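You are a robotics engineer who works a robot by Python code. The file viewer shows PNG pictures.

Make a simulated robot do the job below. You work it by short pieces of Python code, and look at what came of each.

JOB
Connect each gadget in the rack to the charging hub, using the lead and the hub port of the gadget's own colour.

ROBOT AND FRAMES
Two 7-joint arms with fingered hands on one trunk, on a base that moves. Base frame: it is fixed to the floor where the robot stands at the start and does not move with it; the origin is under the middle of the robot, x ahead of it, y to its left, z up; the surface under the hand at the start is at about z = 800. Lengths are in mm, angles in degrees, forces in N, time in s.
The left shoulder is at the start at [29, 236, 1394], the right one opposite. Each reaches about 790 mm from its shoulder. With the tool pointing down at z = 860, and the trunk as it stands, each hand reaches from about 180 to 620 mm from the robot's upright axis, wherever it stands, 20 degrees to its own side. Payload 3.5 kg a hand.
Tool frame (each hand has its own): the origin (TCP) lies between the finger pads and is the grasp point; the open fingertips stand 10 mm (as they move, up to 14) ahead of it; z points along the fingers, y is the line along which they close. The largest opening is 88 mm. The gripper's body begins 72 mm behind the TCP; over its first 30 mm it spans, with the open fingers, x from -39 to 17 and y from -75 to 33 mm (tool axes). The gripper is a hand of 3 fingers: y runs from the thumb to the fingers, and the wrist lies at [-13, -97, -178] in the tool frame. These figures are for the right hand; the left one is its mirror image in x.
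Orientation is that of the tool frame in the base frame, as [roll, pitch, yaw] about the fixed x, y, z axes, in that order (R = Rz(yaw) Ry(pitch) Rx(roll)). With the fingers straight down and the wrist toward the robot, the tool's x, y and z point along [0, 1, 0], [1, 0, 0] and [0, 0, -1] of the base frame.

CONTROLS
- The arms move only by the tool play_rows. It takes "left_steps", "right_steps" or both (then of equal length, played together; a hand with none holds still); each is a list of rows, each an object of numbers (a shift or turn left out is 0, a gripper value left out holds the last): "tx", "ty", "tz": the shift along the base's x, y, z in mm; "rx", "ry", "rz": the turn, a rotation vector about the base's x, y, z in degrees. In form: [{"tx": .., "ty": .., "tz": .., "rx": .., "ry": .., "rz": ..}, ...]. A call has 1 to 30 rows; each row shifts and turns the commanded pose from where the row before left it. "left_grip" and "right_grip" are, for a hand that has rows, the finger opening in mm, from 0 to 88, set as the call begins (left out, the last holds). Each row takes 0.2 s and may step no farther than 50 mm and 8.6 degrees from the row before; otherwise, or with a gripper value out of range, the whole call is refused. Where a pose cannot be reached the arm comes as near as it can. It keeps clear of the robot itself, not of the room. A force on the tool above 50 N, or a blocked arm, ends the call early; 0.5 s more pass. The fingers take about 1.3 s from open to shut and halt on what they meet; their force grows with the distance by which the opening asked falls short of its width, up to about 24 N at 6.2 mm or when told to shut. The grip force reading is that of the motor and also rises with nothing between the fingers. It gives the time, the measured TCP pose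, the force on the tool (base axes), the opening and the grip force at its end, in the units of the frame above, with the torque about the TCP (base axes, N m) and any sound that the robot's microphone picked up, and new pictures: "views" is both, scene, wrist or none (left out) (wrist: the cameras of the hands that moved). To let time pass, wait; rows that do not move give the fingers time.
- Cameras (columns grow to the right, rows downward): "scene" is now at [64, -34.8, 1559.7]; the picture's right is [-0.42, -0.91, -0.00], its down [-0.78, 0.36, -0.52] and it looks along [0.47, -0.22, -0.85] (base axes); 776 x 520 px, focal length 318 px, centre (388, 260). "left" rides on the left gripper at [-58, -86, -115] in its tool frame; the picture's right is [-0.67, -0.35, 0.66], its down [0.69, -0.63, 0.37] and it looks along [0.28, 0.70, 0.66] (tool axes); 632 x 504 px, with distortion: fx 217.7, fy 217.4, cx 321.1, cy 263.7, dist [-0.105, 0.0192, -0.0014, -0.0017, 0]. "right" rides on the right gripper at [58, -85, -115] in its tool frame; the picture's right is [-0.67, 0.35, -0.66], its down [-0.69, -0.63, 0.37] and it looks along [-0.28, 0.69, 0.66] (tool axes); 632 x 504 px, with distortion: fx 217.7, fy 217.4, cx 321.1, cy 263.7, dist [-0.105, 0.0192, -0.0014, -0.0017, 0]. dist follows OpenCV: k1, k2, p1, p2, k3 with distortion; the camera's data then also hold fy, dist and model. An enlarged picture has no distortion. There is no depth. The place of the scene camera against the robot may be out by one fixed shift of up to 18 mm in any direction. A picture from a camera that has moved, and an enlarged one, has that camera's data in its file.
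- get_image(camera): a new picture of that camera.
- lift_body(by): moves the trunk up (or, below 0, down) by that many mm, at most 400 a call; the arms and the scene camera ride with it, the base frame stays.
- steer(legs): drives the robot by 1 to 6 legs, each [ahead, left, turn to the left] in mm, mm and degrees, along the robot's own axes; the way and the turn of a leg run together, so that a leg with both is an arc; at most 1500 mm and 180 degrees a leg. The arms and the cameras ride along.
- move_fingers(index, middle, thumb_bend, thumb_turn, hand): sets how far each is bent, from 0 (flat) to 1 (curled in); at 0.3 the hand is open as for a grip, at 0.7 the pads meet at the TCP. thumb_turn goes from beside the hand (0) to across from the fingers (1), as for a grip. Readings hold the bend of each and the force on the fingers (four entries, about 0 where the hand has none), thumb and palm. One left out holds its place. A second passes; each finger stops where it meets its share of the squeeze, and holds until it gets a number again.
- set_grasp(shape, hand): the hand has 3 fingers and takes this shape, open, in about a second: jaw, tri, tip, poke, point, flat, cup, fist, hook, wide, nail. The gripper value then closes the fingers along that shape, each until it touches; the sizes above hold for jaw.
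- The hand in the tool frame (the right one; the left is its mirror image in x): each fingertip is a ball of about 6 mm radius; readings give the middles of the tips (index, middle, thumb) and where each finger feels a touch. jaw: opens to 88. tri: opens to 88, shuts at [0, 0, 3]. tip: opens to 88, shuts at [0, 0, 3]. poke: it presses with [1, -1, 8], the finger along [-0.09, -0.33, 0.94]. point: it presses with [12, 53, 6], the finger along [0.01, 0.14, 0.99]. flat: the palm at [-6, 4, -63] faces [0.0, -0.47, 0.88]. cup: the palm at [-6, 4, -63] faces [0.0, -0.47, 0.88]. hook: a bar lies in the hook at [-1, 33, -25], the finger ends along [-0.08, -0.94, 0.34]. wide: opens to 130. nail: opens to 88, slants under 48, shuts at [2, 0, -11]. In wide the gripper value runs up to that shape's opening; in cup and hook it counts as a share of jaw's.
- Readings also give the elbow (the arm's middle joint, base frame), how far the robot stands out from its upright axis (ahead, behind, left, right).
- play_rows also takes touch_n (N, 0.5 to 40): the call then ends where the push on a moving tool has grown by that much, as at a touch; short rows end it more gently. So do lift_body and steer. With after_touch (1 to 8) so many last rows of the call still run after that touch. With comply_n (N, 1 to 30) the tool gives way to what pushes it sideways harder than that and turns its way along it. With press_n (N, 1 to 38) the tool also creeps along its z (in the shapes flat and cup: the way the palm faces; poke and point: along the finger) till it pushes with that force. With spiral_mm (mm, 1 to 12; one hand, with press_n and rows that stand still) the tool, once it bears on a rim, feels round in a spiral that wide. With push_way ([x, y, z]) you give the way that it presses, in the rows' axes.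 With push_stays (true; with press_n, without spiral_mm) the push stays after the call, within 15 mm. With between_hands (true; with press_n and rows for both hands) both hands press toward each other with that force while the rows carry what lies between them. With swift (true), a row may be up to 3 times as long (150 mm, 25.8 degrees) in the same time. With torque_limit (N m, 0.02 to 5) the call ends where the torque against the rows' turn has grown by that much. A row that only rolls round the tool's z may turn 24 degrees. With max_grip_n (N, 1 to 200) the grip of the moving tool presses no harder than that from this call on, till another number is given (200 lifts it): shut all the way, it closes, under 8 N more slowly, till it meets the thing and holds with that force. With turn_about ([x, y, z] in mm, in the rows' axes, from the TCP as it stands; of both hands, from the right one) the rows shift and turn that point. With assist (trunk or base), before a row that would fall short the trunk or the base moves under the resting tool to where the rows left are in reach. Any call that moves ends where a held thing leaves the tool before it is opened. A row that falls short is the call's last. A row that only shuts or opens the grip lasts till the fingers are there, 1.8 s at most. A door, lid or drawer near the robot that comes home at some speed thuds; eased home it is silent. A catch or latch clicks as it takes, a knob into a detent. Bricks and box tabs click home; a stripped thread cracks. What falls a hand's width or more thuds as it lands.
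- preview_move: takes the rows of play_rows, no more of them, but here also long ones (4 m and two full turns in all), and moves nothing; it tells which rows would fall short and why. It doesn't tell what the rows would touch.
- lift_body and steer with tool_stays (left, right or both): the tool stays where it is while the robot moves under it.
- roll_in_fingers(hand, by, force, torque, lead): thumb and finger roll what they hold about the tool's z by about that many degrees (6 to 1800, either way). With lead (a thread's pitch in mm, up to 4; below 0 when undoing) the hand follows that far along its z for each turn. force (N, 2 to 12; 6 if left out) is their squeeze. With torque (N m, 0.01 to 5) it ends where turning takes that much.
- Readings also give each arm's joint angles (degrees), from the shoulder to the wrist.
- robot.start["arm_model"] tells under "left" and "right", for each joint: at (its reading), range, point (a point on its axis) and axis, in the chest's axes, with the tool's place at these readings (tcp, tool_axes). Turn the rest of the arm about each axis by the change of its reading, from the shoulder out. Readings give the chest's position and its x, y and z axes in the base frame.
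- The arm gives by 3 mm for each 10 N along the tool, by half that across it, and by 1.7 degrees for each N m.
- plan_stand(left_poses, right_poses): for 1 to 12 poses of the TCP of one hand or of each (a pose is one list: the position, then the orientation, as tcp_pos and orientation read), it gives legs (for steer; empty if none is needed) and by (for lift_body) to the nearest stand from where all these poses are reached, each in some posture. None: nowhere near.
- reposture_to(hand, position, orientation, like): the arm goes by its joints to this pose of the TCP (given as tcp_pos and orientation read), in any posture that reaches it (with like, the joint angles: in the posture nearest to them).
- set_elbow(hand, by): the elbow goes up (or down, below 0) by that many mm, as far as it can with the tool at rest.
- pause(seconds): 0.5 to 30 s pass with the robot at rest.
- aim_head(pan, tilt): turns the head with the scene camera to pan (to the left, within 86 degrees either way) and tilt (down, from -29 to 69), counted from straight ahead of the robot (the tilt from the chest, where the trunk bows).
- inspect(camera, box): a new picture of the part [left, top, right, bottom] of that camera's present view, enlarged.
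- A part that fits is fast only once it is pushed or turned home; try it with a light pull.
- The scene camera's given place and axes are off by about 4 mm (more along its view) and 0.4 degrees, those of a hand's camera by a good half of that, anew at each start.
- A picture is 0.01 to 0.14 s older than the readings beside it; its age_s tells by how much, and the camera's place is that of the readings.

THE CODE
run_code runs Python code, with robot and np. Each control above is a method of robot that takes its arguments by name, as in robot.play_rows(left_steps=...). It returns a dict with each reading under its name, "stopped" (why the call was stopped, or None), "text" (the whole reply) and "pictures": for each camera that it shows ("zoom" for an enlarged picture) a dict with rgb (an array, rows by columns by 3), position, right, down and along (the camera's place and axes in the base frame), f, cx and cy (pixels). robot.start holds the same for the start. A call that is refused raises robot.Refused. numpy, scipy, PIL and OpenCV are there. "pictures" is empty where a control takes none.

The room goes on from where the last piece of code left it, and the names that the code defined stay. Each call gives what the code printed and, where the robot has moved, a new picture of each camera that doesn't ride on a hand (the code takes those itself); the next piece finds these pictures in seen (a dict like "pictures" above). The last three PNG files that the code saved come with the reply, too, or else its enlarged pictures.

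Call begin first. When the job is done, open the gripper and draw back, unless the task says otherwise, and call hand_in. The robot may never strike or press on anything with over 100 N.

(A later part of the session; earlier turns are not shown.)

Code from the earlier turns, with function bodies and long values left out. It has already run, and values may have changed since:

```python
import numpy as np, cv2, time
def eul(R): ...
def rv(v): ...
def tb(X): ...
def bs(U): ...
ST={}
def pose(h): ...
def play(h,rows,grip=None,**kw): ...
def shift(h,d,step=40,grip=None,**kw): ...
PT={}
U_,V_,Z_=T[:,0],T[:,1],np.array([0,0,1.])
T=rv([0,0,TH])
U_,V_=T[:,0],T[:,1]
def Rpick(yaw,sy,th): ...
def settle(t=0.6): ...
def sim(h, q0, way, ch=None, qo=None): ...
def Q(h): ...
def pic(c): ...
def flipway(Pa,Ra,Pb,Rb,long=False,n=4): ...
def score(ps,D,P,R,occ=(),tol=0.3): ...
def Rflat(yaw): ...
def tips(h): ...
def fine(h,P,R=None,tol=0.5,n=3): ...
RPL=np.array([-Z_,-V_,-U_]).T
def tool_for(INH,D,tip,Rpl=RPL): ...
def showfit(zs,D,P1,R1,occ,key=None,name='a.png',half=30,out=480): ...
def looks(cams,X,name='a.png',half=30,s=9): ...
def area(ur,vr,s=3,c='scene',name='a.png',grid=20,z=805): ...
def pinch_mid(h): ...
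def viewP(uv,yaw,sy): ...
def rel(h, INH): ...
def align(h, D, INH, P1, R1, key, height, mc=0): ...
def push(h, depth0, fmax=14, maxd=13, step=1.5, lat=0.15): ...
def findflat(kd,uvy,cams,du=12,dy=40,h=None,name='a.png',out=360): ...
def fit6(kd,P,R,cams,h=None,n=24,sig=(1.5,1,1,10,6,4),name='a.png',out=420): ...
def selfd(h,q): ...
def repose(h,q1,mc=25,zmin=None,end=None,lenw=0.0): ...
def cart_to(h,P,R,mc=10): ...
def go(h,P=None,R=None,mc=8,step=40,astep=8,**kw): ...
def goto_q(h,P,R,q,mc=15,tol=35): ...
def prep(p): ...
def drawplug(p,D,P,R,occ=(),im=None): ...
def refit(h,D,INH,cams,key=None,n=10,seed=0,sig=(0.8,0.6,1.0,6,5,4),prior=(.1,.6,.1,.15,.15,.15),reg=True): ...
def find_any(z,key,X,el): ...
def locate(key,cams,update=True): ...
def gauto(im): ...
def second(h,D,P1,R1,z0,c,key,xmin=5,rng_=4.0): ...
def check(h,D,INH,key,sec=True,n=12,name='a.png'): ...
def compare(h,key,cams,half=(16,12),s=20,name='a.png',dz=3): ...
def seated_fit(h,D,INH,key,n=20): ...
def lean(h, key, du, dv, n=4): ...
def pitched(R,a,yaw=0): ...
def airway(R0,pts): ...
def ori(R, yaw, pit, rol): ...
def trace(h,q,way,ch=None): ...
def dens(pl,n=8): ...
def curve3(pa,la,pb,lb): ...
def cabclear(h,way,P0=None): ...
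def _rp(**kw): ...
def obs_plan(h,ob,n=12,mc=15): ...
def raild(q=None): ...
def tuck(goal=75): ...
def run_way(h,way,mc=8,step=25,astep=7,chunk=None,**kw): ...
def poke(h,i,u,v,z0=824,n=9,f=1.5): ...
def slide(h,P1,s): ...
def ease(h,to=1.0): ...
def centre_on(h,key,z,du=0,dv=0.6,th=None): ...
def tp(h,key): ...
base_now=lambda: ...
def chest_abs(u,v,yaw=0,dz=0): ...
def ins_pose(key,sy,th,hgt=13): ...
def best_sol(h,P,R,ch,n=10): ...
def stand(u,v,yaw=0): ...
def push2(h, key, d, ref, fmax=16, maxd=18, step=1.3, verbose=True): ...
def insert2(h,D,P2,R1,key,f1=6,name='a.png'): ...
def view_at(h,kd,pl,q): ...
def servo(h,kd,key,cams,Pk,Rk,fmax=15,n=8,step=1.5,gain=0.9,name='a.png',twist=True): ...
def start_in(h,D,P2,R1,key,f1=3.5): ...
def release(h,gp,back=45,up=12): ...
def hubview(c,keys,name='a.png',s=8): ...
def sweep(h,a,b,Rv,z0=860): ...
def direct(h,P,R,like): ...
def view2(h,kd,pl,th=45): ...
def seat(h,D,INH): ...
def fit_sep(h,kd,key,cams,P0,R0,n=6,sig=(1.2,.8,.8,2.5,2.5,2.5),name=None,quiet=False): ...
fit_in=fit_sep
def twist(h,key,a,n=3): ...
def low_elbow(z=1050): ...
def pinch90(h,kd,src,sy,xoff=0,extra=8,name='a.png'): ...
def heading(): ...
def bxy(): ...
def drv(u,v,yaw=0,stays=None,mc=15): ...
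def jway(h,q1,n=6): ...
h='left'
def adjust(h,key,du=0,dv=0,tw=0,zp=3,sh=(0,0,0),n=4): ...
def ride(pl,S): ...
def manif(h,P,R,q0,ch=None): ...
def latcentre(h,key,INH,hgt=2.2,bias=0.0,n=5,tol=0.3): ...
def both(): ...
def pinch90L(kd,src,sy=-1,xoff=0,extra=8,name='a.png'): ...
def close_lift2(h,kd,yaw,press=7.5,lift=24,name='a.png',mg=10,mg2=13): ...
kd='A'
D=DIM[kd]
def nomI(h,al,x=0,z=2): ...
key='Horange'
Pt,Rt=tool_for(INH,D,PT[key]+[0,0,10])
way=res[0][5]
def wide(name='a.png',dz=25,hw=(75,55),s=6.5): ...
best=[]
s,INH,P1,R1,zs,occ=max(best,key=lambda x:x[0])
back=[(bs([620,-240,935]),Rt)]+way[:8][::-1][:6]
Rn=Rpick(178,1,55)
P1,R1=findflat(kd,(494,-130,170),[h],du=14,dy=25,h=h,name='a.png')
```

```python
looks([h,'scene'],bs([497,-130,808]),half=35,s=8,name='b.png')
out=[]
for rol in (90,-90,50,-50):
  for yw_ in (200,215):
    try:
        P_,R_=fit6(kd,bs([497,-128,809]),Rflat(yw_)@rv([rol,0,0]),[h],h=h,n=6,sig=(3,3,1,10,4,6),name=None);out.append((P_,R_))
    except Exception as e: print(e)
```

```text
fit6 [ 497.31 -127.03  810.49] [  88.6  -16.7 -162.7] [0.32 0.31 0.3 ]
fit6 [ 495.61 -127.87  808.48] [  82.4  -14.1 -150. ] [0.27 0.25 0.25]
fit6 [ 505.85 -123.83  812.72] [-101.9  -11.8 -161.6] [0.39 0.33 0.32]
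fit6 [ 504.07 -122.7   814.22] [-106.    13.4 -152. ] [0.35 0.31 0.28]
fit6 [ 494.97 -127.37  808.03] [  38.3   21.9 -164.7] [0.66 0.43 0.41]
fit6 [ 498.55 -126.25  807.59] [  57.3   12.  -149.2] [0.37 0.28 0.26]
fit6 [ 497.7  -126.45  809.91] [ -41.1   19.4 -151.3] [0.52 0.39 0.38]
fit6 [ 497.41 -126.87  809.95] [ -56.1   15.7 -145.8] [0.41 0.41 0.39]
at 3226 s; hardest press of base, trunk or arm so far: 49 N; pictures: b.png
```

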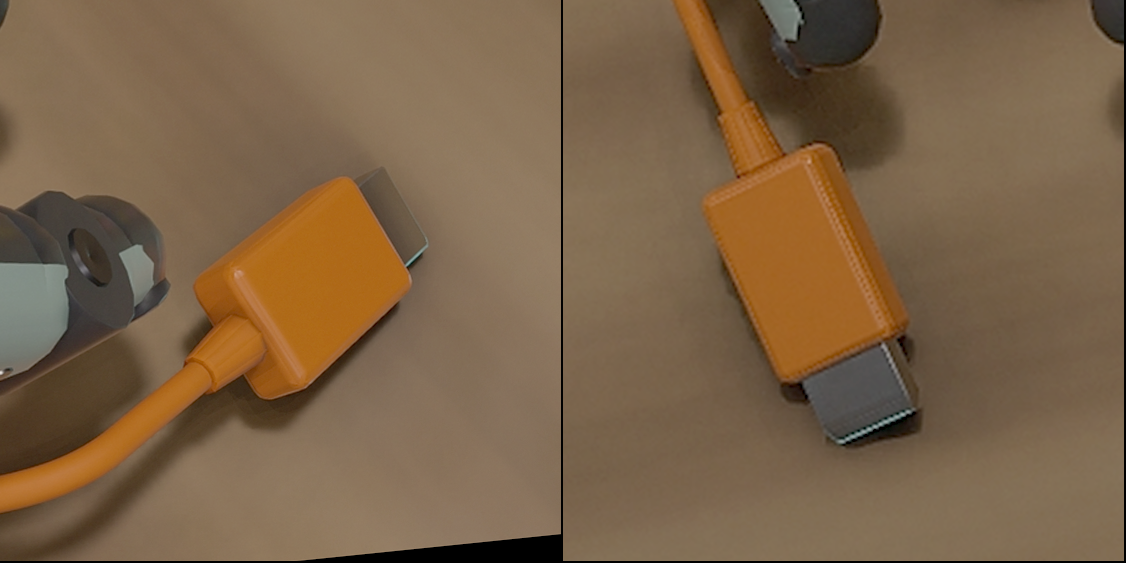

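```python
P_,R_=fit6(kd,bs([495,-127.5,810]),Rflat(197)@rv([0,20,0])@rv([28,0,0]),[h,'scene'],h=h,n=20,sig=(2,2,1.5,8,5,4),name='b.png')
zz=area((440,720),(-280,-20),s=3.2)
```

```text
fit6 [ 496.36 -125.79  812.49] [  36.4   25.7 -166.8] [0.65 0.6  0.58]
at 3226 s; hardest press of base, trunk or arm so far: 49 N; pictures: b.png, a.png
```

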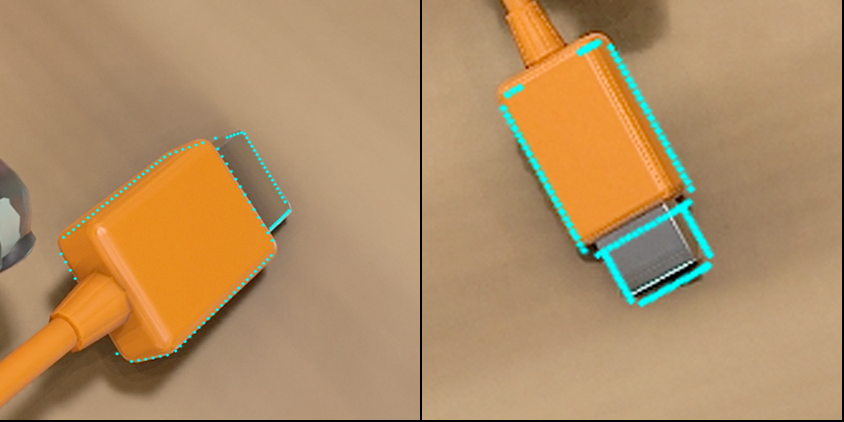

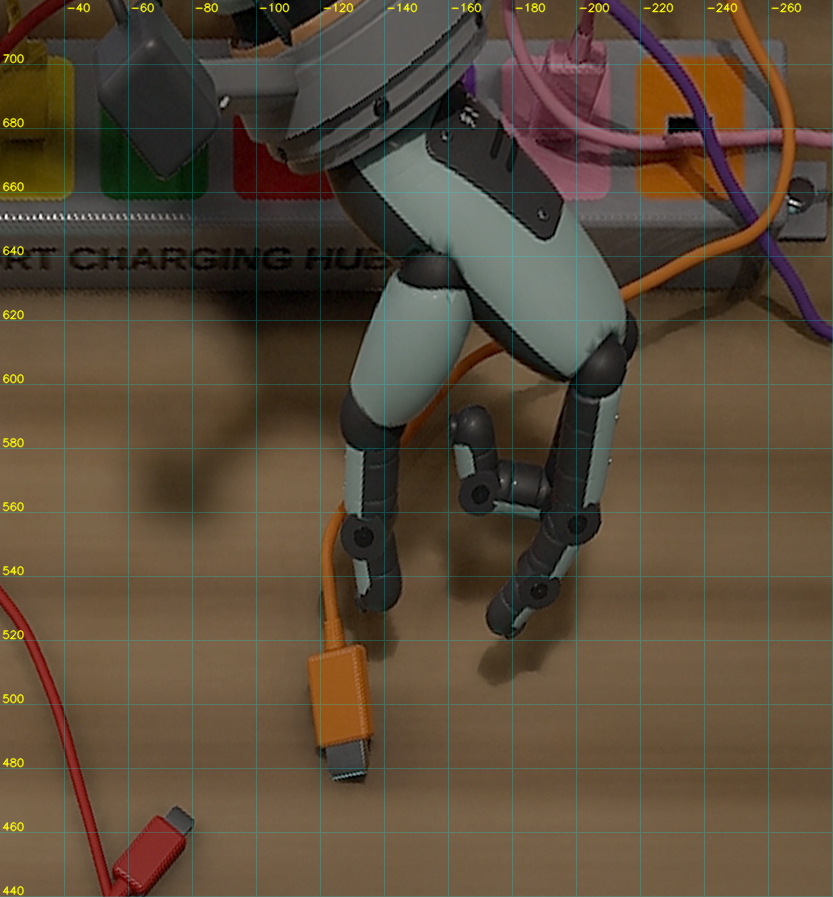

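```python
P_,R_=fit6(kd,bs([496,-126,812]),Rflat(194)@rv([0,23,0])@rv([36,0,0]),[h],h=h,n=24,sig=(1.5,1.5,1.5,6,5,4),name='a.png')
cs=[P_+R_@np.array([x,y*8-y*.5,z*4.5-z*.5]) for x in(-12.5,12.5) for y in(-1,1) for z in(-1,1)]+[P_+R_@np.array([21.7,y*5.6,z*1.9]) for y in(-1,1) for z in(-1,1)]
zl=min(c[2] for c in cs);cam=pic(h)['position'];d=P_-cam;P_=P_+d*(801-zl)/d[2];print('low',zl,tb(P_))
RI=Rpick(0,1,56).T@Rflat(0)
for dr in (0,8,15):
    Rn=R_@rv([-dr,0,0])@RI.T;mid=pinch_mid(h);Pn=P_+R_@np.array([-2,0,0.3])-Rn@mid
    print(dr,tb(Rn[:,2]).round(2),'tips z',[(Pn+Rn@np.array(t))[2].round(1) for t in np.array(ST[h+'_fingertips'])[[0,2]]],sim(h,Q(h),[(Pn-Rn[:,2]*25+[0,0,8],Rn),(Pn,Rn)]))
```

```text
fit6 [ 497.04 -125.15  815.08] [  37.8   26.7 -166.8] [0.87 0.87 0.87]
low 800.9320348980705 [ 497.06 -125.13  815.15]
0 [-0.08 -0.54 -0.84] tips z [np.float64(826.1), np.float64(806.4)] (array([-15.28,  55.34, -24.31, 104.51, -33.79,  20.06,  60.01]), True, (29.14044246348476, 'thumb-table'), np.float64(33.61802437251853))
8 [-0.08 -0.44 -0.89] tips z [np.float64(824.1), np.float64(808.4)] (array([-11.48,  62.1 , -31.07, 109.58, -39.41,   6.6 ,  80.9 ]), True, (35.62625512013756, 'thumb-table'), np.float64(28.43710960807934))
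15 [-0.08 -0.35 -0.93] tips z [np.float64(822.2), np.float64(810.3)] (array([  0.72,  72.32, -48.25, 113.7 , -46.15,  -8.37, 107.39]), True, (40.92174800671785, 'thumb-table'), np.float64(24.30338737401253))
at 3226 s; hardest press of base, trunk or arm so far: 49 N; pictures: a.png
```

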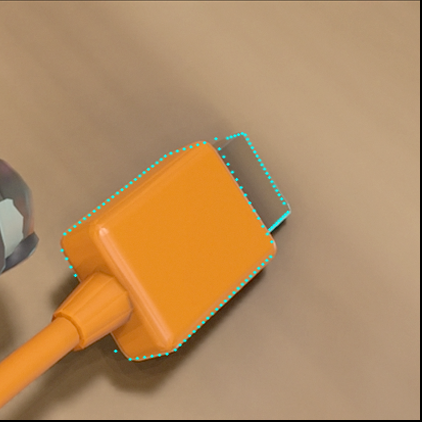

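```python
play(h,[{}]*2,grip=22);shift(h,[0,0,18],step=6)
Rn=R_@rv([-3,0,0])@RI.T;mid=pinch_mid(h);Pn=P_+R_@np.array([-2,0,0.3])-Rn@mid
Pa=Pn-Rn[:,2]*26+[0,0,4];Ph,Rh=pose(h);w=flipway(Ph,Rh,Pa+[0,0,10],Rn,False,3)+[(Pa,Rn)];trace(h,Q(h),w);run_way(h,w,step=10,astep=5,mc=0);settle(.6)
P2_,R2_=fit6(kd,P_,R_,[h],h=h,n=24,sig=(2,2,2,8,6,5),name='a.png');print(Q(h))
```

```text
[ 510. -140.  856.] True (71, 'flange-plugHred') 39 [ 29.  80. -68. 105. -39.  22. 108.]
[ 506. -125.  856.] True (76, 'thumb-table') 32 [  4.  77. -45. 112. -31.  12.  89.]
[ 501. -110.  856.] True (68, 'thumb-table') 30 [-19.  63. -22. 114. -34.  13.  71.]
[ 501. -110.  846.] True (58, 'thumb-table') 32 [-18.  62. -23. 112. -35.  14.  70.]
fit6 [ 495.68 -125.18  814.35] [  32.9   24.6 -168.5] [0.97 0.97 0.97]
[-18.7  61.9 -22.3 111.8 -33.9  15.   68.4]
at 3231 s; hardest press of base, trunk or arm so far: 49 N; pictures: scene, a.png
```

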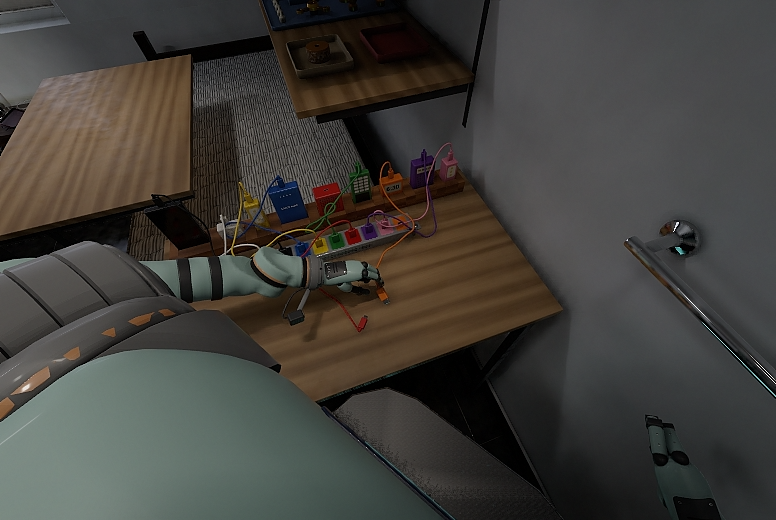

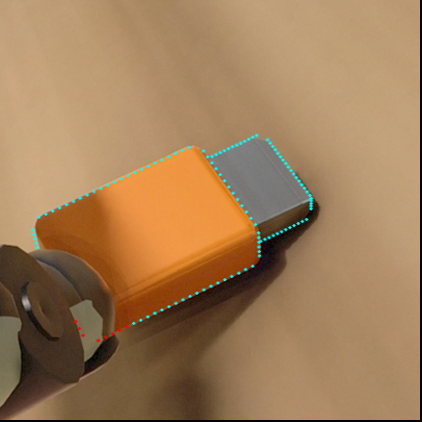

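```python
play(h,[{}]*2,grip=21);RI=Rpick(0,1,54).T@Rflat(0);Rn=R2_@rv([-1.5,0,0])@RI.T;mid=pinch_mid(h);Pn=P2_+R2_@np.array([-2.5,0,0.0])-Rn@mid
go(h,Pn-Rn[:,2]*12,Rn,step=5,astep=3,mc=0);settle(.5);fine(h,Pn-Rn[:,2]*12,Rn,tol=0.6,n=2)
r=shift(h,Rn[:,2]*12,step=2,touch_n=2);settle(.5);print(r['stopped'],r[h+'_finger forces'])
P3_,R3_=fit6(kd,P2_,R2_,[h],h=h,n=14,sig=(1.2,1.2,1.2,5,4,4),name='a.png');print(((tips(h)[[0,2]]-P3_)@R3_).round(1),(tips(h)@T)[[0,2]].round(1))
```

```text
None [0.0, 0.0, 0.0, 0.0, 0.0, 0.1]
fit6 [ 495.47 -125.11  813.79] [  33.2   24.4 -169.1] [0.98 0.98 0.98]
[[ -2.1  19.4  -0. ]
 [ -2.7 -13.9   1.7]] [[ 496.1 -141.6  824.3]
 [ 498.1 -111.8  809.3]]
at 3238 s; hardest press of base, trunk or arm so far: 49 N; pictures: scene, a.png
```

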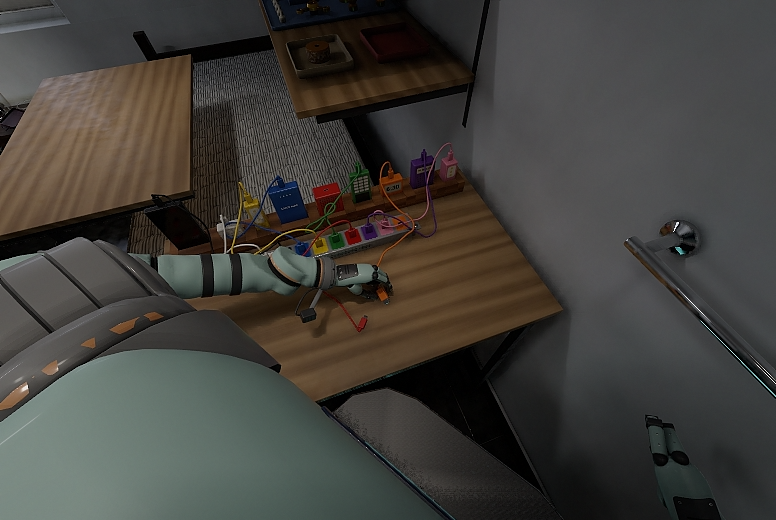

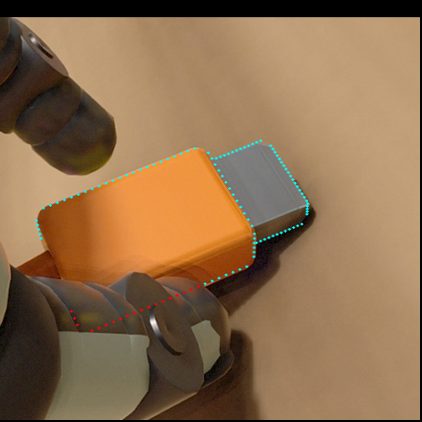

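```python
r=shift(h,R3_@np.array([0,-1.5,-1.0]),step=1,touch_n=2)
r=play(h,[{}]*5,grip=0,max_grip_n=12);print(r[h+'_finger forces'],r[h+'_width'])
play(h,[dict(tz=3)]*6);settle(.5)
INH,P1,R1,zs,occ=refit(h,D,nomI(h,54,-2.5,0.3),[h],n=14,sig=(1,.5,1.,3,4,3));showfit(zs,D,P1,R1,occ,out=480,half=26);print(np.degrees(np.arccos(INH[1][2,0])),ST[h+'_finger forces'],ST[h+'_width'])
```

```text
[12.1, 0.1, 0.0, 0.0, 12.3, 0.1] 10.7
fit [0.98 0.98 0.98] [0.98] moved [-1.42 -0.09 -1.47] [-0.2 -1.1 -1.6] tips [[-0.9, 11.3, 1.3], [-1.1, -12.6, 2.2]] reg []
55.085584822054756 [12.1, 0.0, 0.1, 0.0, 12.2, 0.0] 10.7
at 3243 s; hardest press of base, trunk or arm so far: 49 N; pictures: scene, a.png
```

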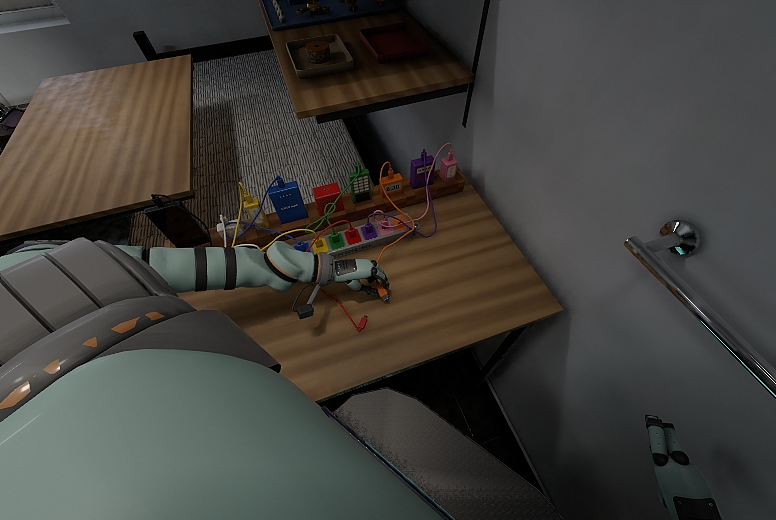

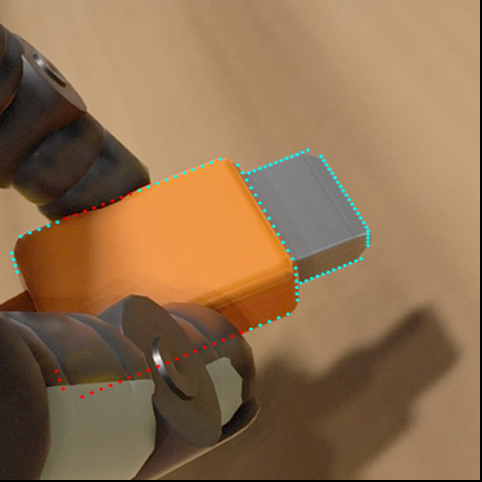

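```python
Pt,Rt=tool_for(INH,D,PT[key]+[0,0,10]);res=[];Ph,Rh=pose(h)
for k,(Pa,Ra) in enumerate([(bs([510,-150,880]),Rh),(bs([520,-180,880]),Rpick(225,1,57)),(bs([520,-180,885]),Rpick(225,1,75)),(bs([520,-180,885]),rv(Z_*20)@Rh)]):
    w=flipway(Ph,Rh,Pa,Ra,False,3)+flipway(Pa,Ra,bs([560,-260,915]),Rt,False,5)+[(bs([620,-240,935]),Rt),(Pt+[0,0,60]+U_*6,Rt),(Pt+U_*4,Rt)]
    s=sim(h,Q(h),w+[(Pt-[0,0,19],Rt)]);print(k,s[1],s[0].round(),s[2],round(s[3]))
    if s[1]: res.append((min(s[3],s[2][0]),k,w))
res.sort(key=lambda x:-x[0]);way=res[0][2];q=trace(h,Q(h),way)
```

```text
0 True [ 40.  60. -77. 101.   2. -71.  66.] (28.196648754302494, 'thumb-plugHpink') 18
1 True [ 46.  60. -85. 101.   3. -73.  71.] (28.196631211163883, 'thumb-plugHpink') 20
2 True [ 45.  60. -84. 101.   3. -73.  71.] (28.196633319746006, 'thumb-plugHpink') 17
3 True [ 31.  57. -65. 101.  -1. -68.  56.] (28.19667664027491, 'thumb-plugHpink') 19
[ 505. -142.  851.] True (59, 'thumb-table') 29 [ -3.  70. -38. 115. -19.  -4.  92.]
[ 512. -161.  865.] True (78, 'thumb-table') 25 [  7.  75. -47. 119.  -0. -19. 105.]
[ 520. -180.  880.] True (91, 'knuckle-plugHpink') 23 [ 17.  76. -53. 121.  21. -32. 114.]
[ 528. -196.  887.] True (100, 'knuckle-plugHpink') 20 [ 28.  75. -59. 124.  25. -50. 105.]
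[ 536. -212.  894.] True (75, 'cam-forearm') 20 [ 35.  70. -64. 124.  28. -66.  97.]
[ 544. -228.  901.] True (70, 'cam-forearm') 20 [ 41.  65. -69. 123.  28. -81.  88.]
[ 552. -244.  908.] True (63, 'cam-forearm') 22 [ 45.  59. -74. 121.  25. -92.  79.]
[ 560. -260.  915.] True (56, 'cam-forearm') 25 [ 49.  55. -80. 117.  21. -98.  69.]
[ 620. -240.  935.] True (58, 'cam-forearm') 26 [ 52.  66. -81. 117.  19. -86.  66.]
[ 659. -228.  926.] True (61, 'cam-forearm') 29 [ 52.  69. -82. 113.  14. -76.  66.]
[ 657. -228.  866.] True (36, 'thumb-plugHpink') 35 [ 47.  63. -85. 104.   5. -73.  70.]
at 3243 s; hardest press of base, trunk or arm so far: 49 N; pictures: none, as the robot has not moved
```

```python
run_way(h,way[:-1],step=14,astep=6,mc=0);settle(.6);print(ST[h+'_finger forces'],ST[h+'_width']);wide('b.png',35)
r=shift(h,[0,0,-35],step=5,touch_n=2);r=go(h,Pt+U_*4+[0,0,3],Rt,step=4,touch_n=2,mc=0);settle(.6);print(r['stopped'],tb(ST[h+'_mean force']),tp(h,key))
INH,P1,R1,zs,occ=refit(h,D,INH,[h],None,n=10,sig=(.8,.4,.8,2,3,2));tip=P1+R1[:,0]*(D['L']/2+D['l']);print(tb(tip-PT[key]),eul(RPL.T@R1))
wide('a.png',15,(55,38),9)
```

```text
[11.7, 0.0, 0.0, 0.1, 11.8, 0.1] 10.7
None [0.25 0.1  0.05] [[4.0, -9.8, 37.9], [2.7, 14.3, 39.1]]
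fit [0.88 0.88 0.88] [0.88] moved [ 0.93 -0.31  1.49] [-0.3 -1.3  0.7] tips [[-1.3, 11.2, -0.5], [-2.6, -13.0, 0.7]] reg []
[ 2.25  1.73 14.17] [-0.35 -1.48  0.66]
at 3258 s; hardest press of base, trunk or arm so far: 49 N; pictures: scene, b.png, a.png
```

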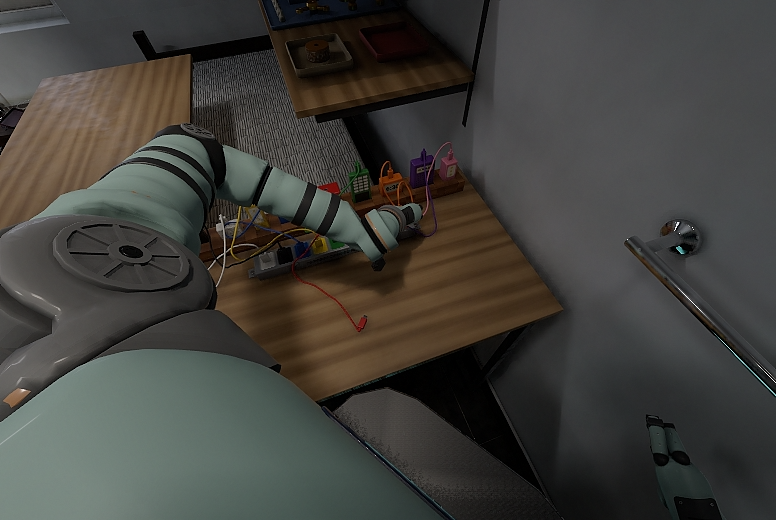

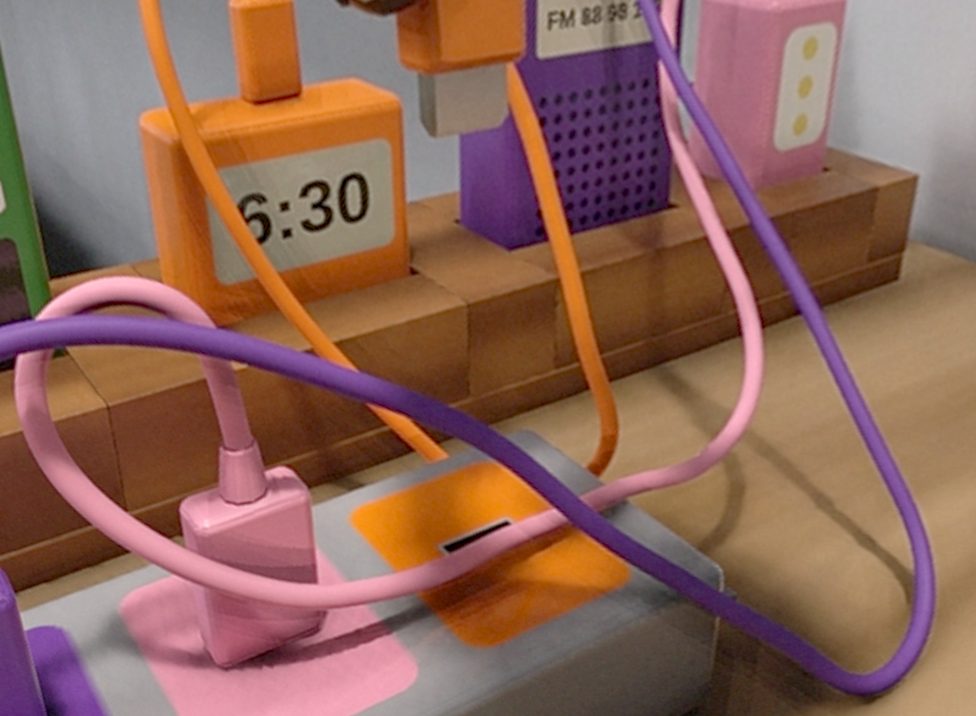

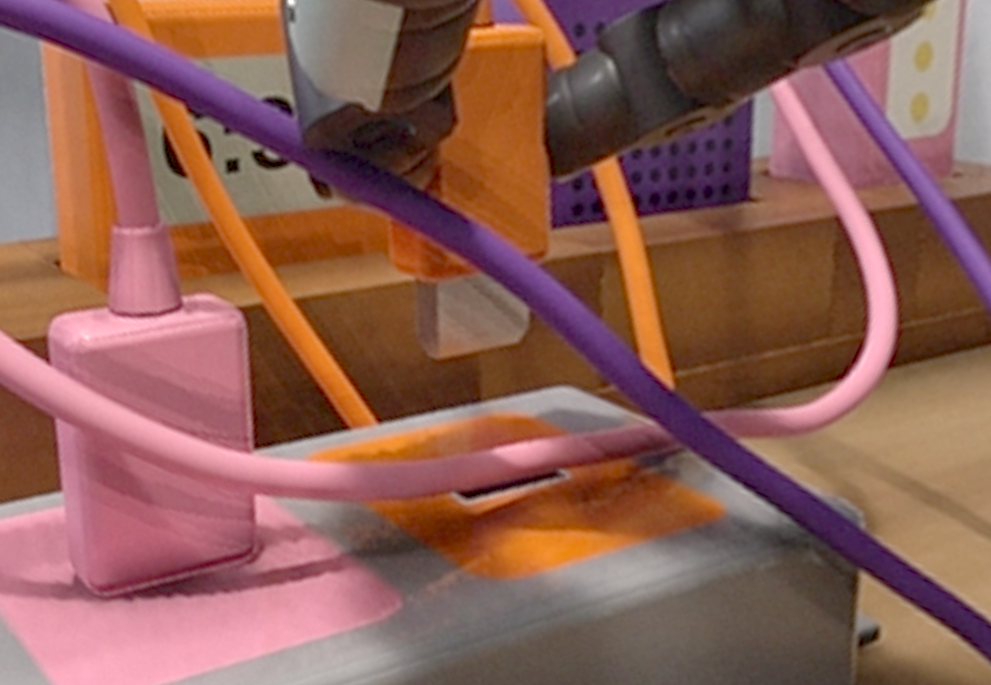

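```python
shift(h,bs([-2.25-0.6,-1.73-1.2,-5]),step=2);settle(.6)
print(locate(key,[h]));INH,P1,R1,P2=check(h,D,INH,key,sec=False,n=8,name='b.png');compare(h,key,[h],half=(20,15),s=16,dz=7)
```

```text
left el 19 score 0.72 du 1.52 rest [ 0.    0.7  -1.06]
[(array([ 468.43, -286.06,  884.21]), array([ 0.62, -0.71, -0.33]))]
fit [0.87 0.87 0.84] [0.87] moved [-0.02 -0.14  0.08] [ 0.4 -0.1  0.1] tips [[-1.2, 11.3, -0.7], [-2.6, -12.8, 0.7]] reg [array([-0.55, -1.33,  0.7 ])]
  tip-port [ 0.43 -0.75 10.28] ang [ 0.2 -1.5  0.6]
left right is [-0.55 -0.84  0.  ] view [ 0.8  -0.52 -0.29]
at 3259 s; hardest press of base, trunk or arm so far: 49 N; pictures: scene, b.png, a.png
```

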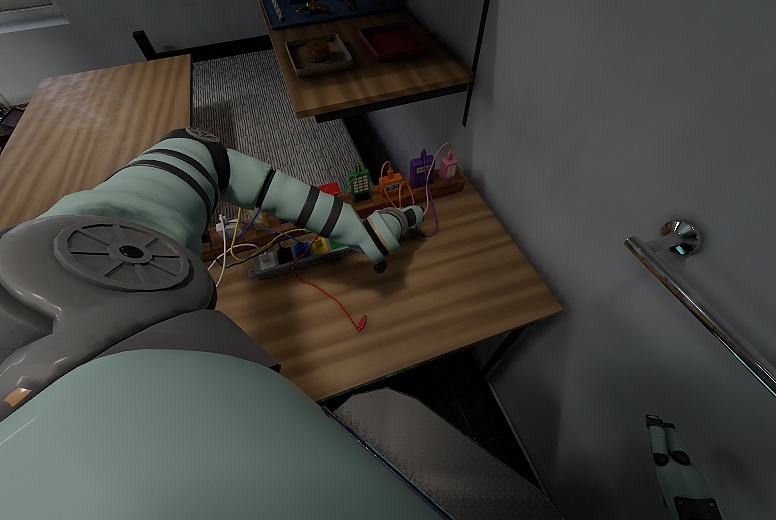

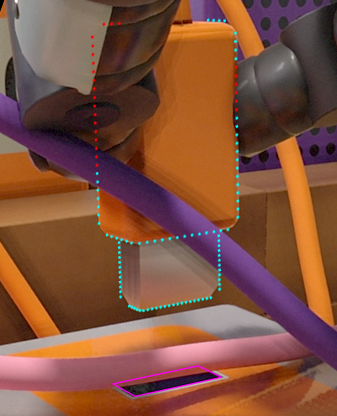

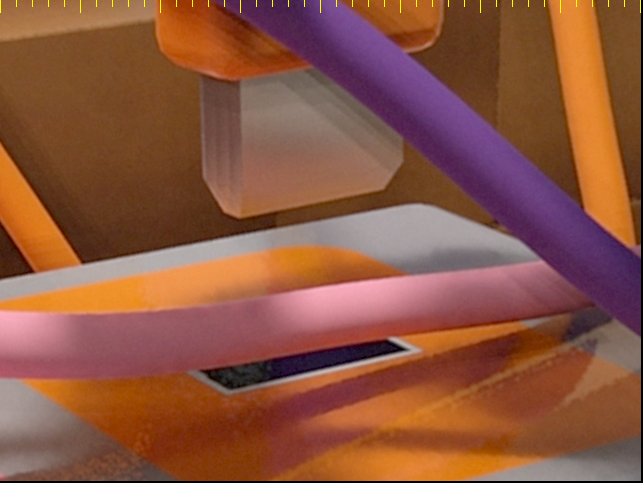

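```python
align(h,D,INH,P1,R1,key,3.5);compare(h,key,[h],half=(20,15),s=16,dz=7,name='b.png')
play(h,[{}],max_grip_n=12)
d,sn=push(h,3.5,fmax=1.3,step=.7,maxd=0.6,lat=0)
compare(h,key,[h],half=(20,15),s=16,dz=7);both();print(tp(h,key))
```

```text
left right is [-0.54 -0.84  0.  ] view [ 0.82 -0.52 -0.24]
2.8:[-0.4, 0.5, -0.1] 2.1:[0.1, -0.3, -0.1] 1.4:[-0.2, 0.9, -0.4] 0.7:[0.1, 0.6, 0.4] -0.0:[-0.2, 0.2, 0.0] -0.7:[-0.3, 0.5, 0.1] [] w 10.9 12.0
left right is [-0.53 -0.85  0.  ] view [ 0.83 -0.51 -0.22]
[[1.0, -12.2, 22.5], [-0.5, 11.9, 23.8]]
at 3266 s; hardest press of base, trunk or arm so far: 49 N; pictures: scene, a.png
```

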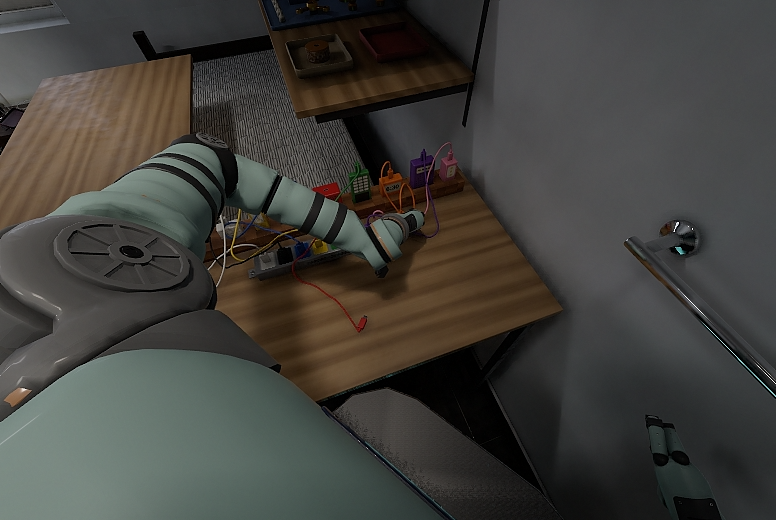

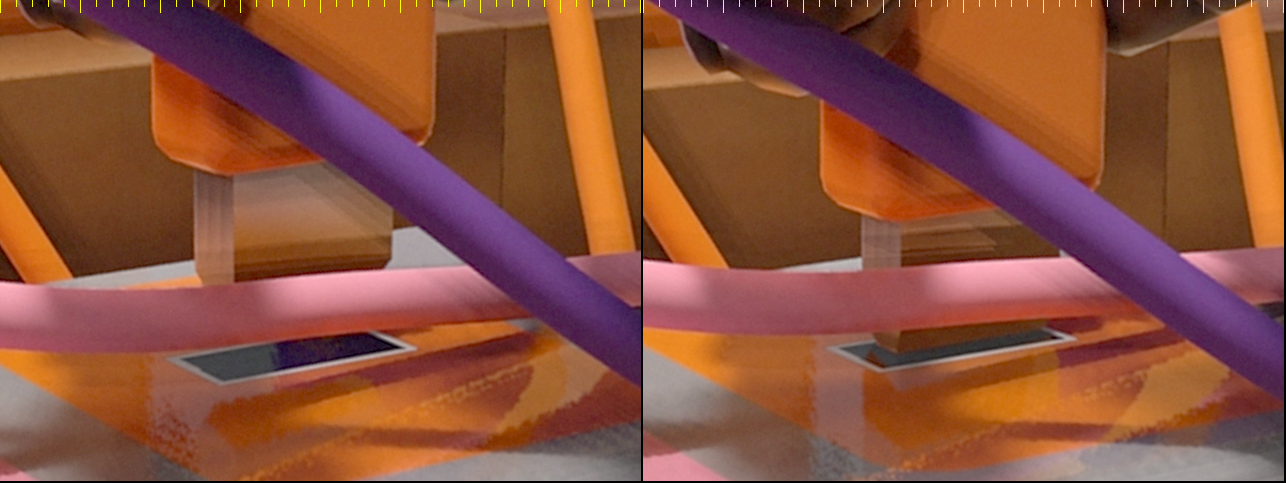

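```python
s_=bs([0.1,0.45,0]);play(h,[dict(tx=s_[0]/2,ty=s_[1]/2)]*2+[{}]*2)
d,sn=push(h,0.3,fmax=2.0,step=.6,maxd=2.0,lat=0.2)
compare(h,key,[h],half=(20,15),s=16,dz=7);print(tp(h,key))
```

```text
-0.3:[-0.1, 0.4, 0.9] -0.9:[-0.3, -0.3, 2.7] [] w 10.9 12.4
left right is [-0.53 -0.85  0.  ] view [ 0.83 -0.51 -0.21]
[[1.4, -11.5, 20.5], [0.9, 11.9, 21.5]]
at 3269 s; hardest press of base, trunk or arm so far: 49 N; pictures: scene, a.png
```

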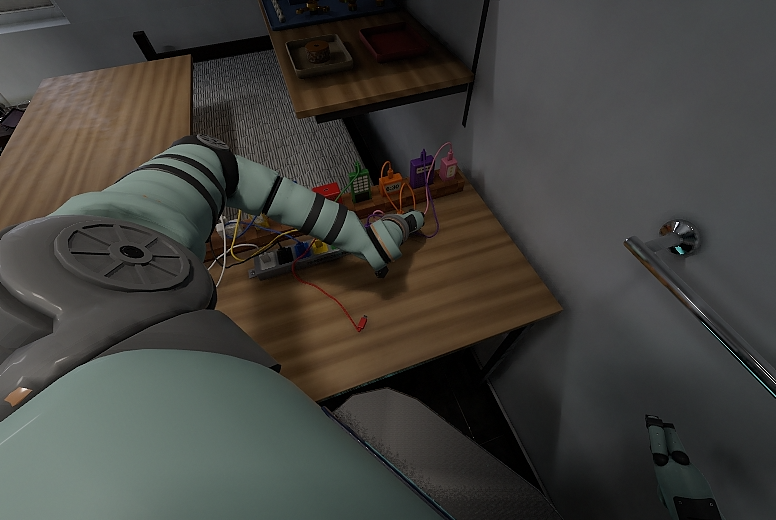

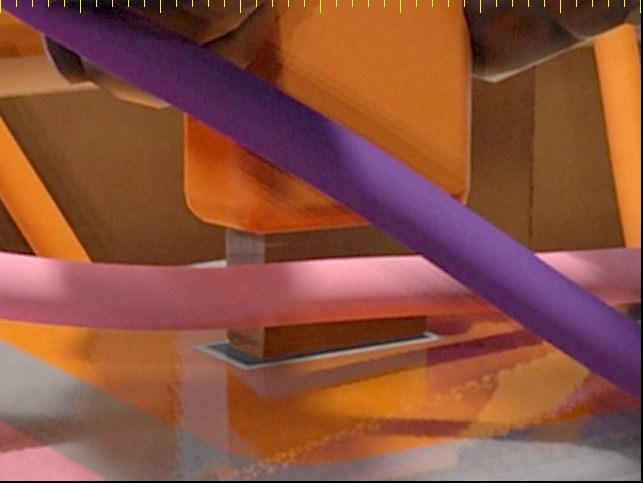

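```python
s_=bs([-0.1,0.5,0]);play(h,[dict(tx=s_[0]/2,ty=s_[1]/2)]*2+[{}]*2);print(tb(ST[h+'_mean force']))
d,sn=push(h,-1.2,fmax=5,step=.8,maxd=4.3,lat=0.2)
compare(h,key,[h],half=(20,15),s=16,dz=7);print(tp(h,key))
```

```text
[-0.6  -0.99  1.59]
-2.0:[-0.6, -0.2, 2.3] -2.8:[-0.6, -0.8, 2.6] -3.6:[-0.3, -0.3, 3.0] -4.4:[-0.8, -0.4, 3.8] [] w 10.1 11.8
left right is [-0.53 -0.85  0.  ] view [ 0.83 -0.52 -0.2 ]
[[1.1, -12.8, 19.4], [-0.6, 10.8, 22.4]]
at 3274 s; hardest press of base, trunk or arm so far: 49 N; pictures: scene, a.png
```

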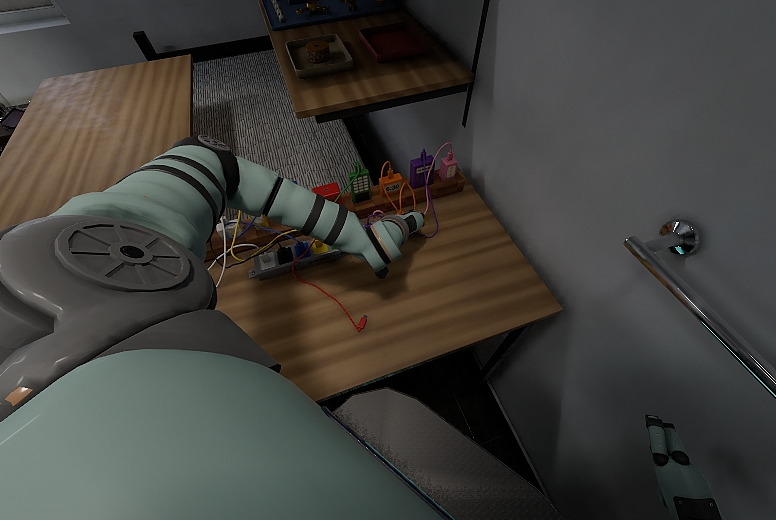

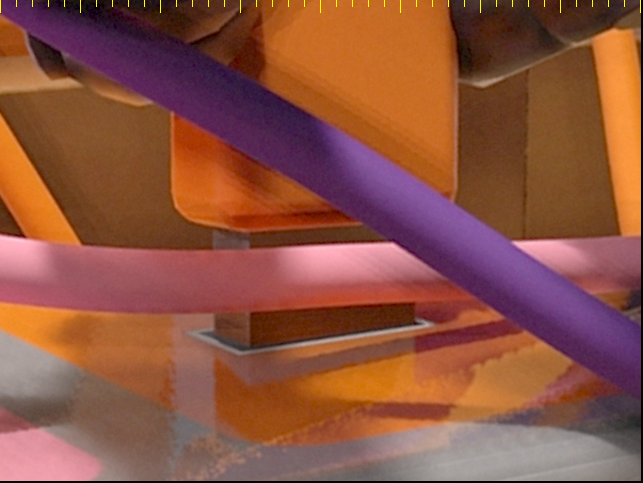

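```python
Pk=PT[key]+[0,0,D['L']/2+D['l']-1.8]
Pk,Rk=fit_in(h,kd,key,[h],Pk,RPL,n=12,sig=(1,.5,.5,2.5,3,3),name='a.png')
I1,P1,R1,zs,occ=refit(h,D,INH,[h],key,n=8,sig=(.8,.4,.8,2,3,2))
```

```text
in port: scores [0.82] seen [-0.4] lean u 5.0 v -2.6 twist -0.4 depth -1.4
fit [0.81 0.79 0.71] [0.81] moved [-1.84 -0.17 -0.42] [-0.6 -4.1 -2.9] tips [[0.6, 11.1, -0.6], [-1.2, -12.6, 0.8]] reg [array([-0.6 , -0.42, -1.22])]
  tip-port [-1.75  0.61 -1.84] ang [-0.9 -4.1 -2.6]
at 3274 s; hardest press of base, trunk or arm so far: 49 N; pictures: a.png
```

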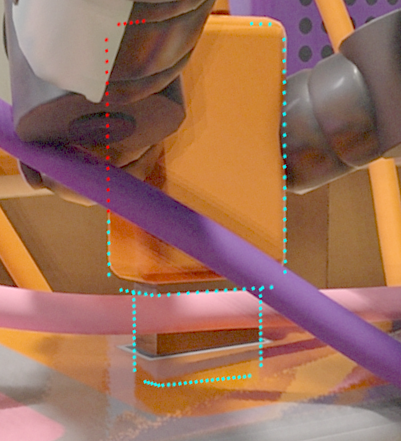

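```python
adjust(h,key,du=-3,dv=1.6,zp=0,sh=(0,0,-0.3));compare(h,key,[h],half=(20,15),s=16,dz=9,name='b.png')
play(h,[{}]*2,max_grip_n=16)
d,sn=push(h,-2.2,fmax=6,step=.9,maxd=4.8,lat=0.15)
compare(h,key,[h],half=(20,15),s=16,dz=9);both();print(tp(h,key))
```

```text
F [-0.43 -0.85  3.82] [] [[-0.3, -11.3, 18.0], [0.1, 12.4, 20.4]]
left right is [-0.53 -0.85  0.  ] view [ 0.84 -0.52 -0.12]
-3.1:[-1.0, -1.4, 4.9] -4.0:[-0.5, -2.4, 5.7] -4.9:[-0.5, -1.2, 6.8] [] w 9.1 16.3
left right is [-0.52 -0.85  0.  ] view [ 0.85 -0.52 -0.12]
[[-1.6, -13.4, 16.5], [-2.2, 10.5, 19.8]]
at 3278 s; hardest press of base, trunk or arm so far: 49 N; pictures: scene, a.png
```

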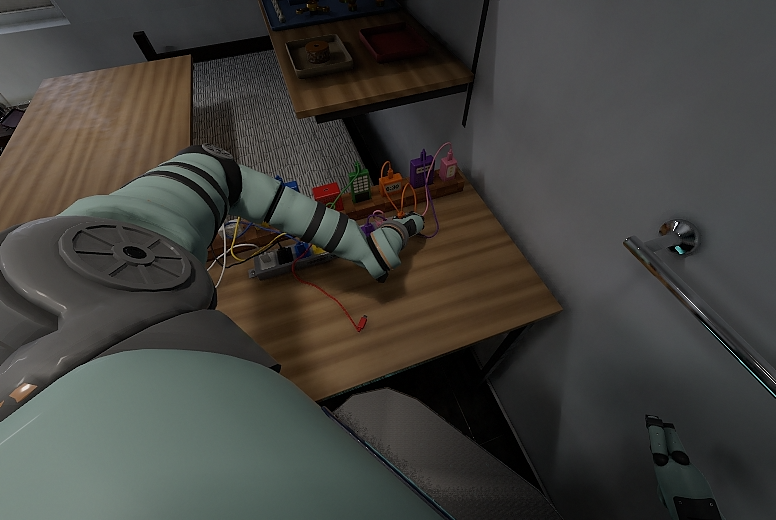

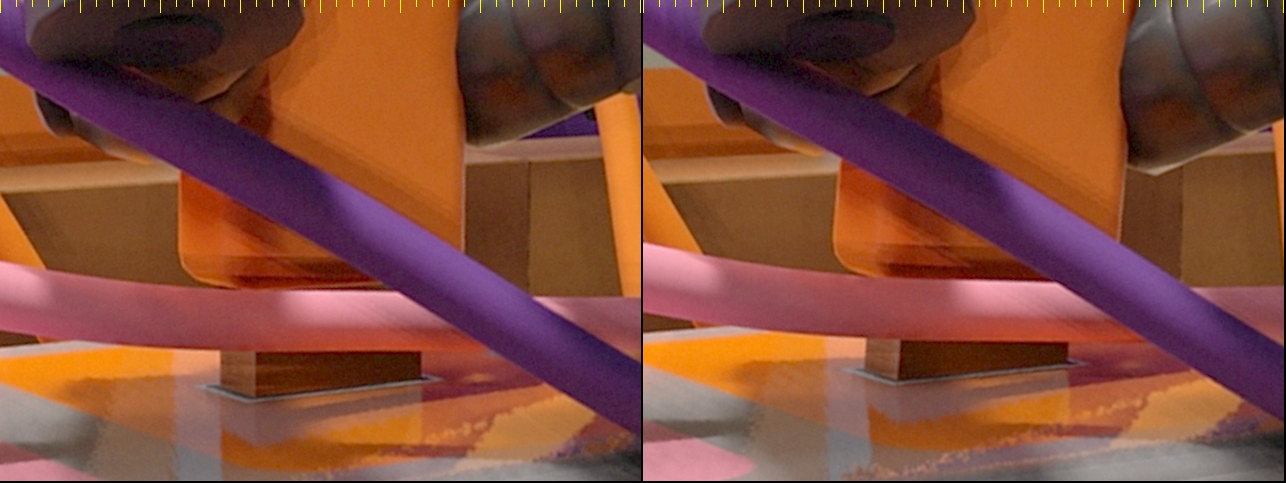

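```python
print(ST[h+'_finger forces']);print({k:v for k,v in ST.items() if k.startswith(h) and 'touch' in k});wide('a.png',20,(55,38),9)
```

```text
[16.3, 0.1, 0.1, 0.0, 15.4, 0.0]
{'left_touch': [[-0.7, 7.7, 4.7], None, [2.0, -8.6, 1.6]]}
at 3278 s; hardest press of base, trunk or arm so far: 49 N; pictures: a.png
```

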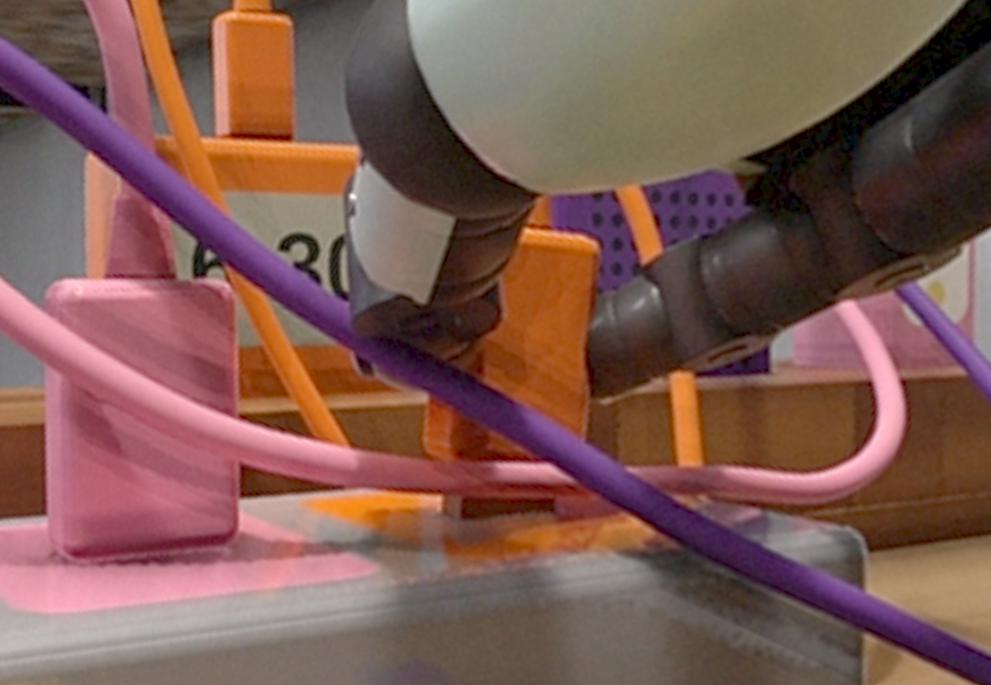

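```python
adjust(h,key,du=0.3,dv=3,zp=0,sh=(0,0,-0.4));compare(h,key,[h],half=(20,15),s=16,dz=9,name='b.png')
d,sn=push(h,-3.5,fmax=8.5,step=.9,maxd=6.1,lat=0.1)
compare(h,key,[h],half=(20,15),s=16,dz=9);both();print(tp(h,key))
```

```text
F [-0.56 -1.4   6.96] [] [[-1.5, -13.0, 17.5], [-0.8, 10.7, 20.0]]
left right is [-0.52 -0.85  0.  ] view [ 0.85 -0.52 -0.08]
-4.4:[-0.6, -1.3, 8.2] -5.3:[-0.1, -1.9, 8.8] [] w 9.0 16.4
left right is [-0.52 -0.85  0.  ] view [ 0.85 -0.52 -0.08]
[[-2.1, -14.0, 16.5], [-1.6, 9.7, 20.5]]
at 3282 s; hardest press of base, trunk or arm so far: 49 N; pictures: scene, a.png
```

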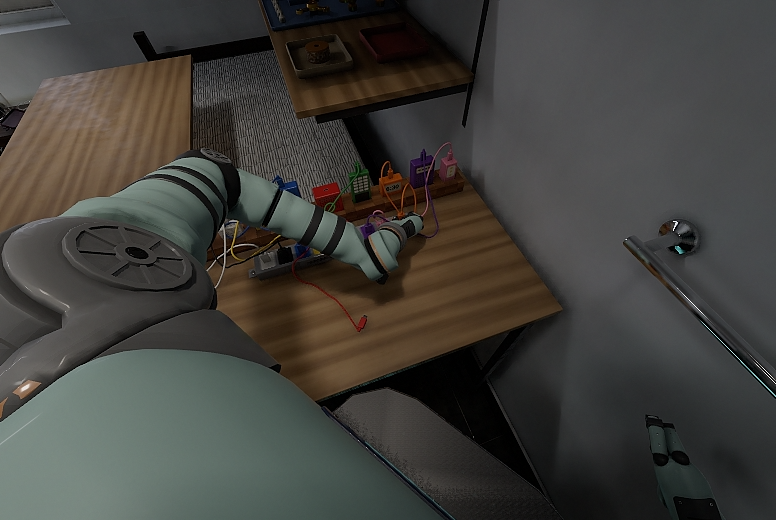

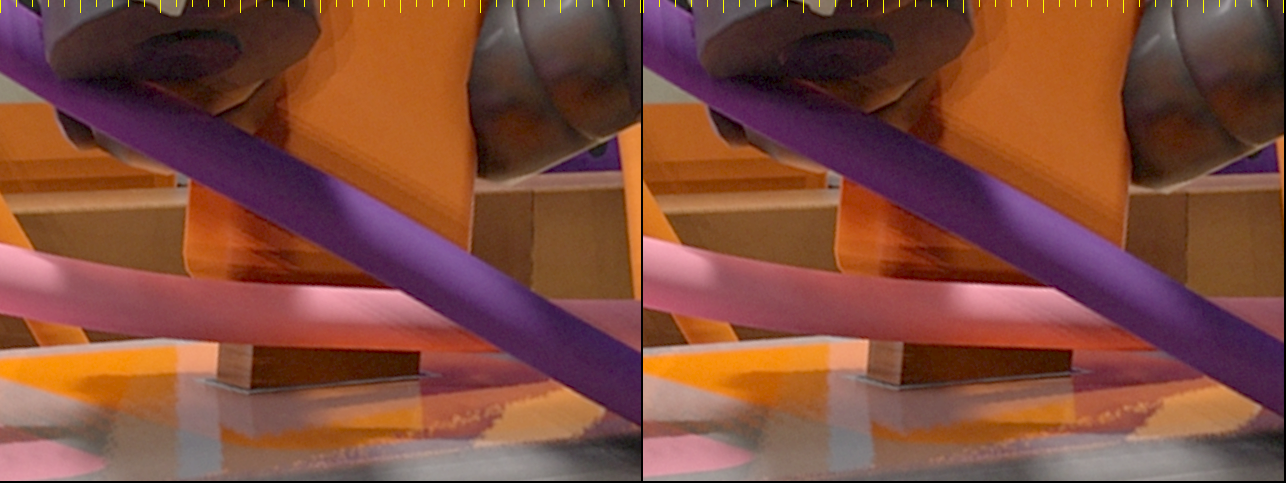

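```python
ease(h,2.5);play(h,[{}]*3,max_grip_n=7);print(tb(ST[h+'_mean force']),ST[h+'_finger forces'],tp(h,key));compare(h,key,[h],half=(20,15),s=16,dz=11,name='b.png')
adjust(h,key,du=1.5,dv=2.0,zp=0,sh=(0,0,-0.3));compare(h,key,[h],half=(20,15),s=16,dz=11);both()
```

```text
eased 3.09
[-0.73 -0.62  2.03] [8.5, 0.0, 0.0, 0.0, 8.8, 0.1] [[-0.5, -11.6, 17.6], [0.8, 12.5, 18.3]]
left right is [-0.53 -0.85  0.  ] view [ 0.84 -0.53 -0.07]
F [-0.89  0.33  3.05] [] [[0.7, -12.0, 18.4], [2.6, 12.2, 18.2]]
left right is [-0.53 -0.85  0.  ] view [ 0.85 -0.53 -0.07]
at 3286 s; hardest press of base, trunk or arm so far: 49 N; pictures: scene, a.png
```

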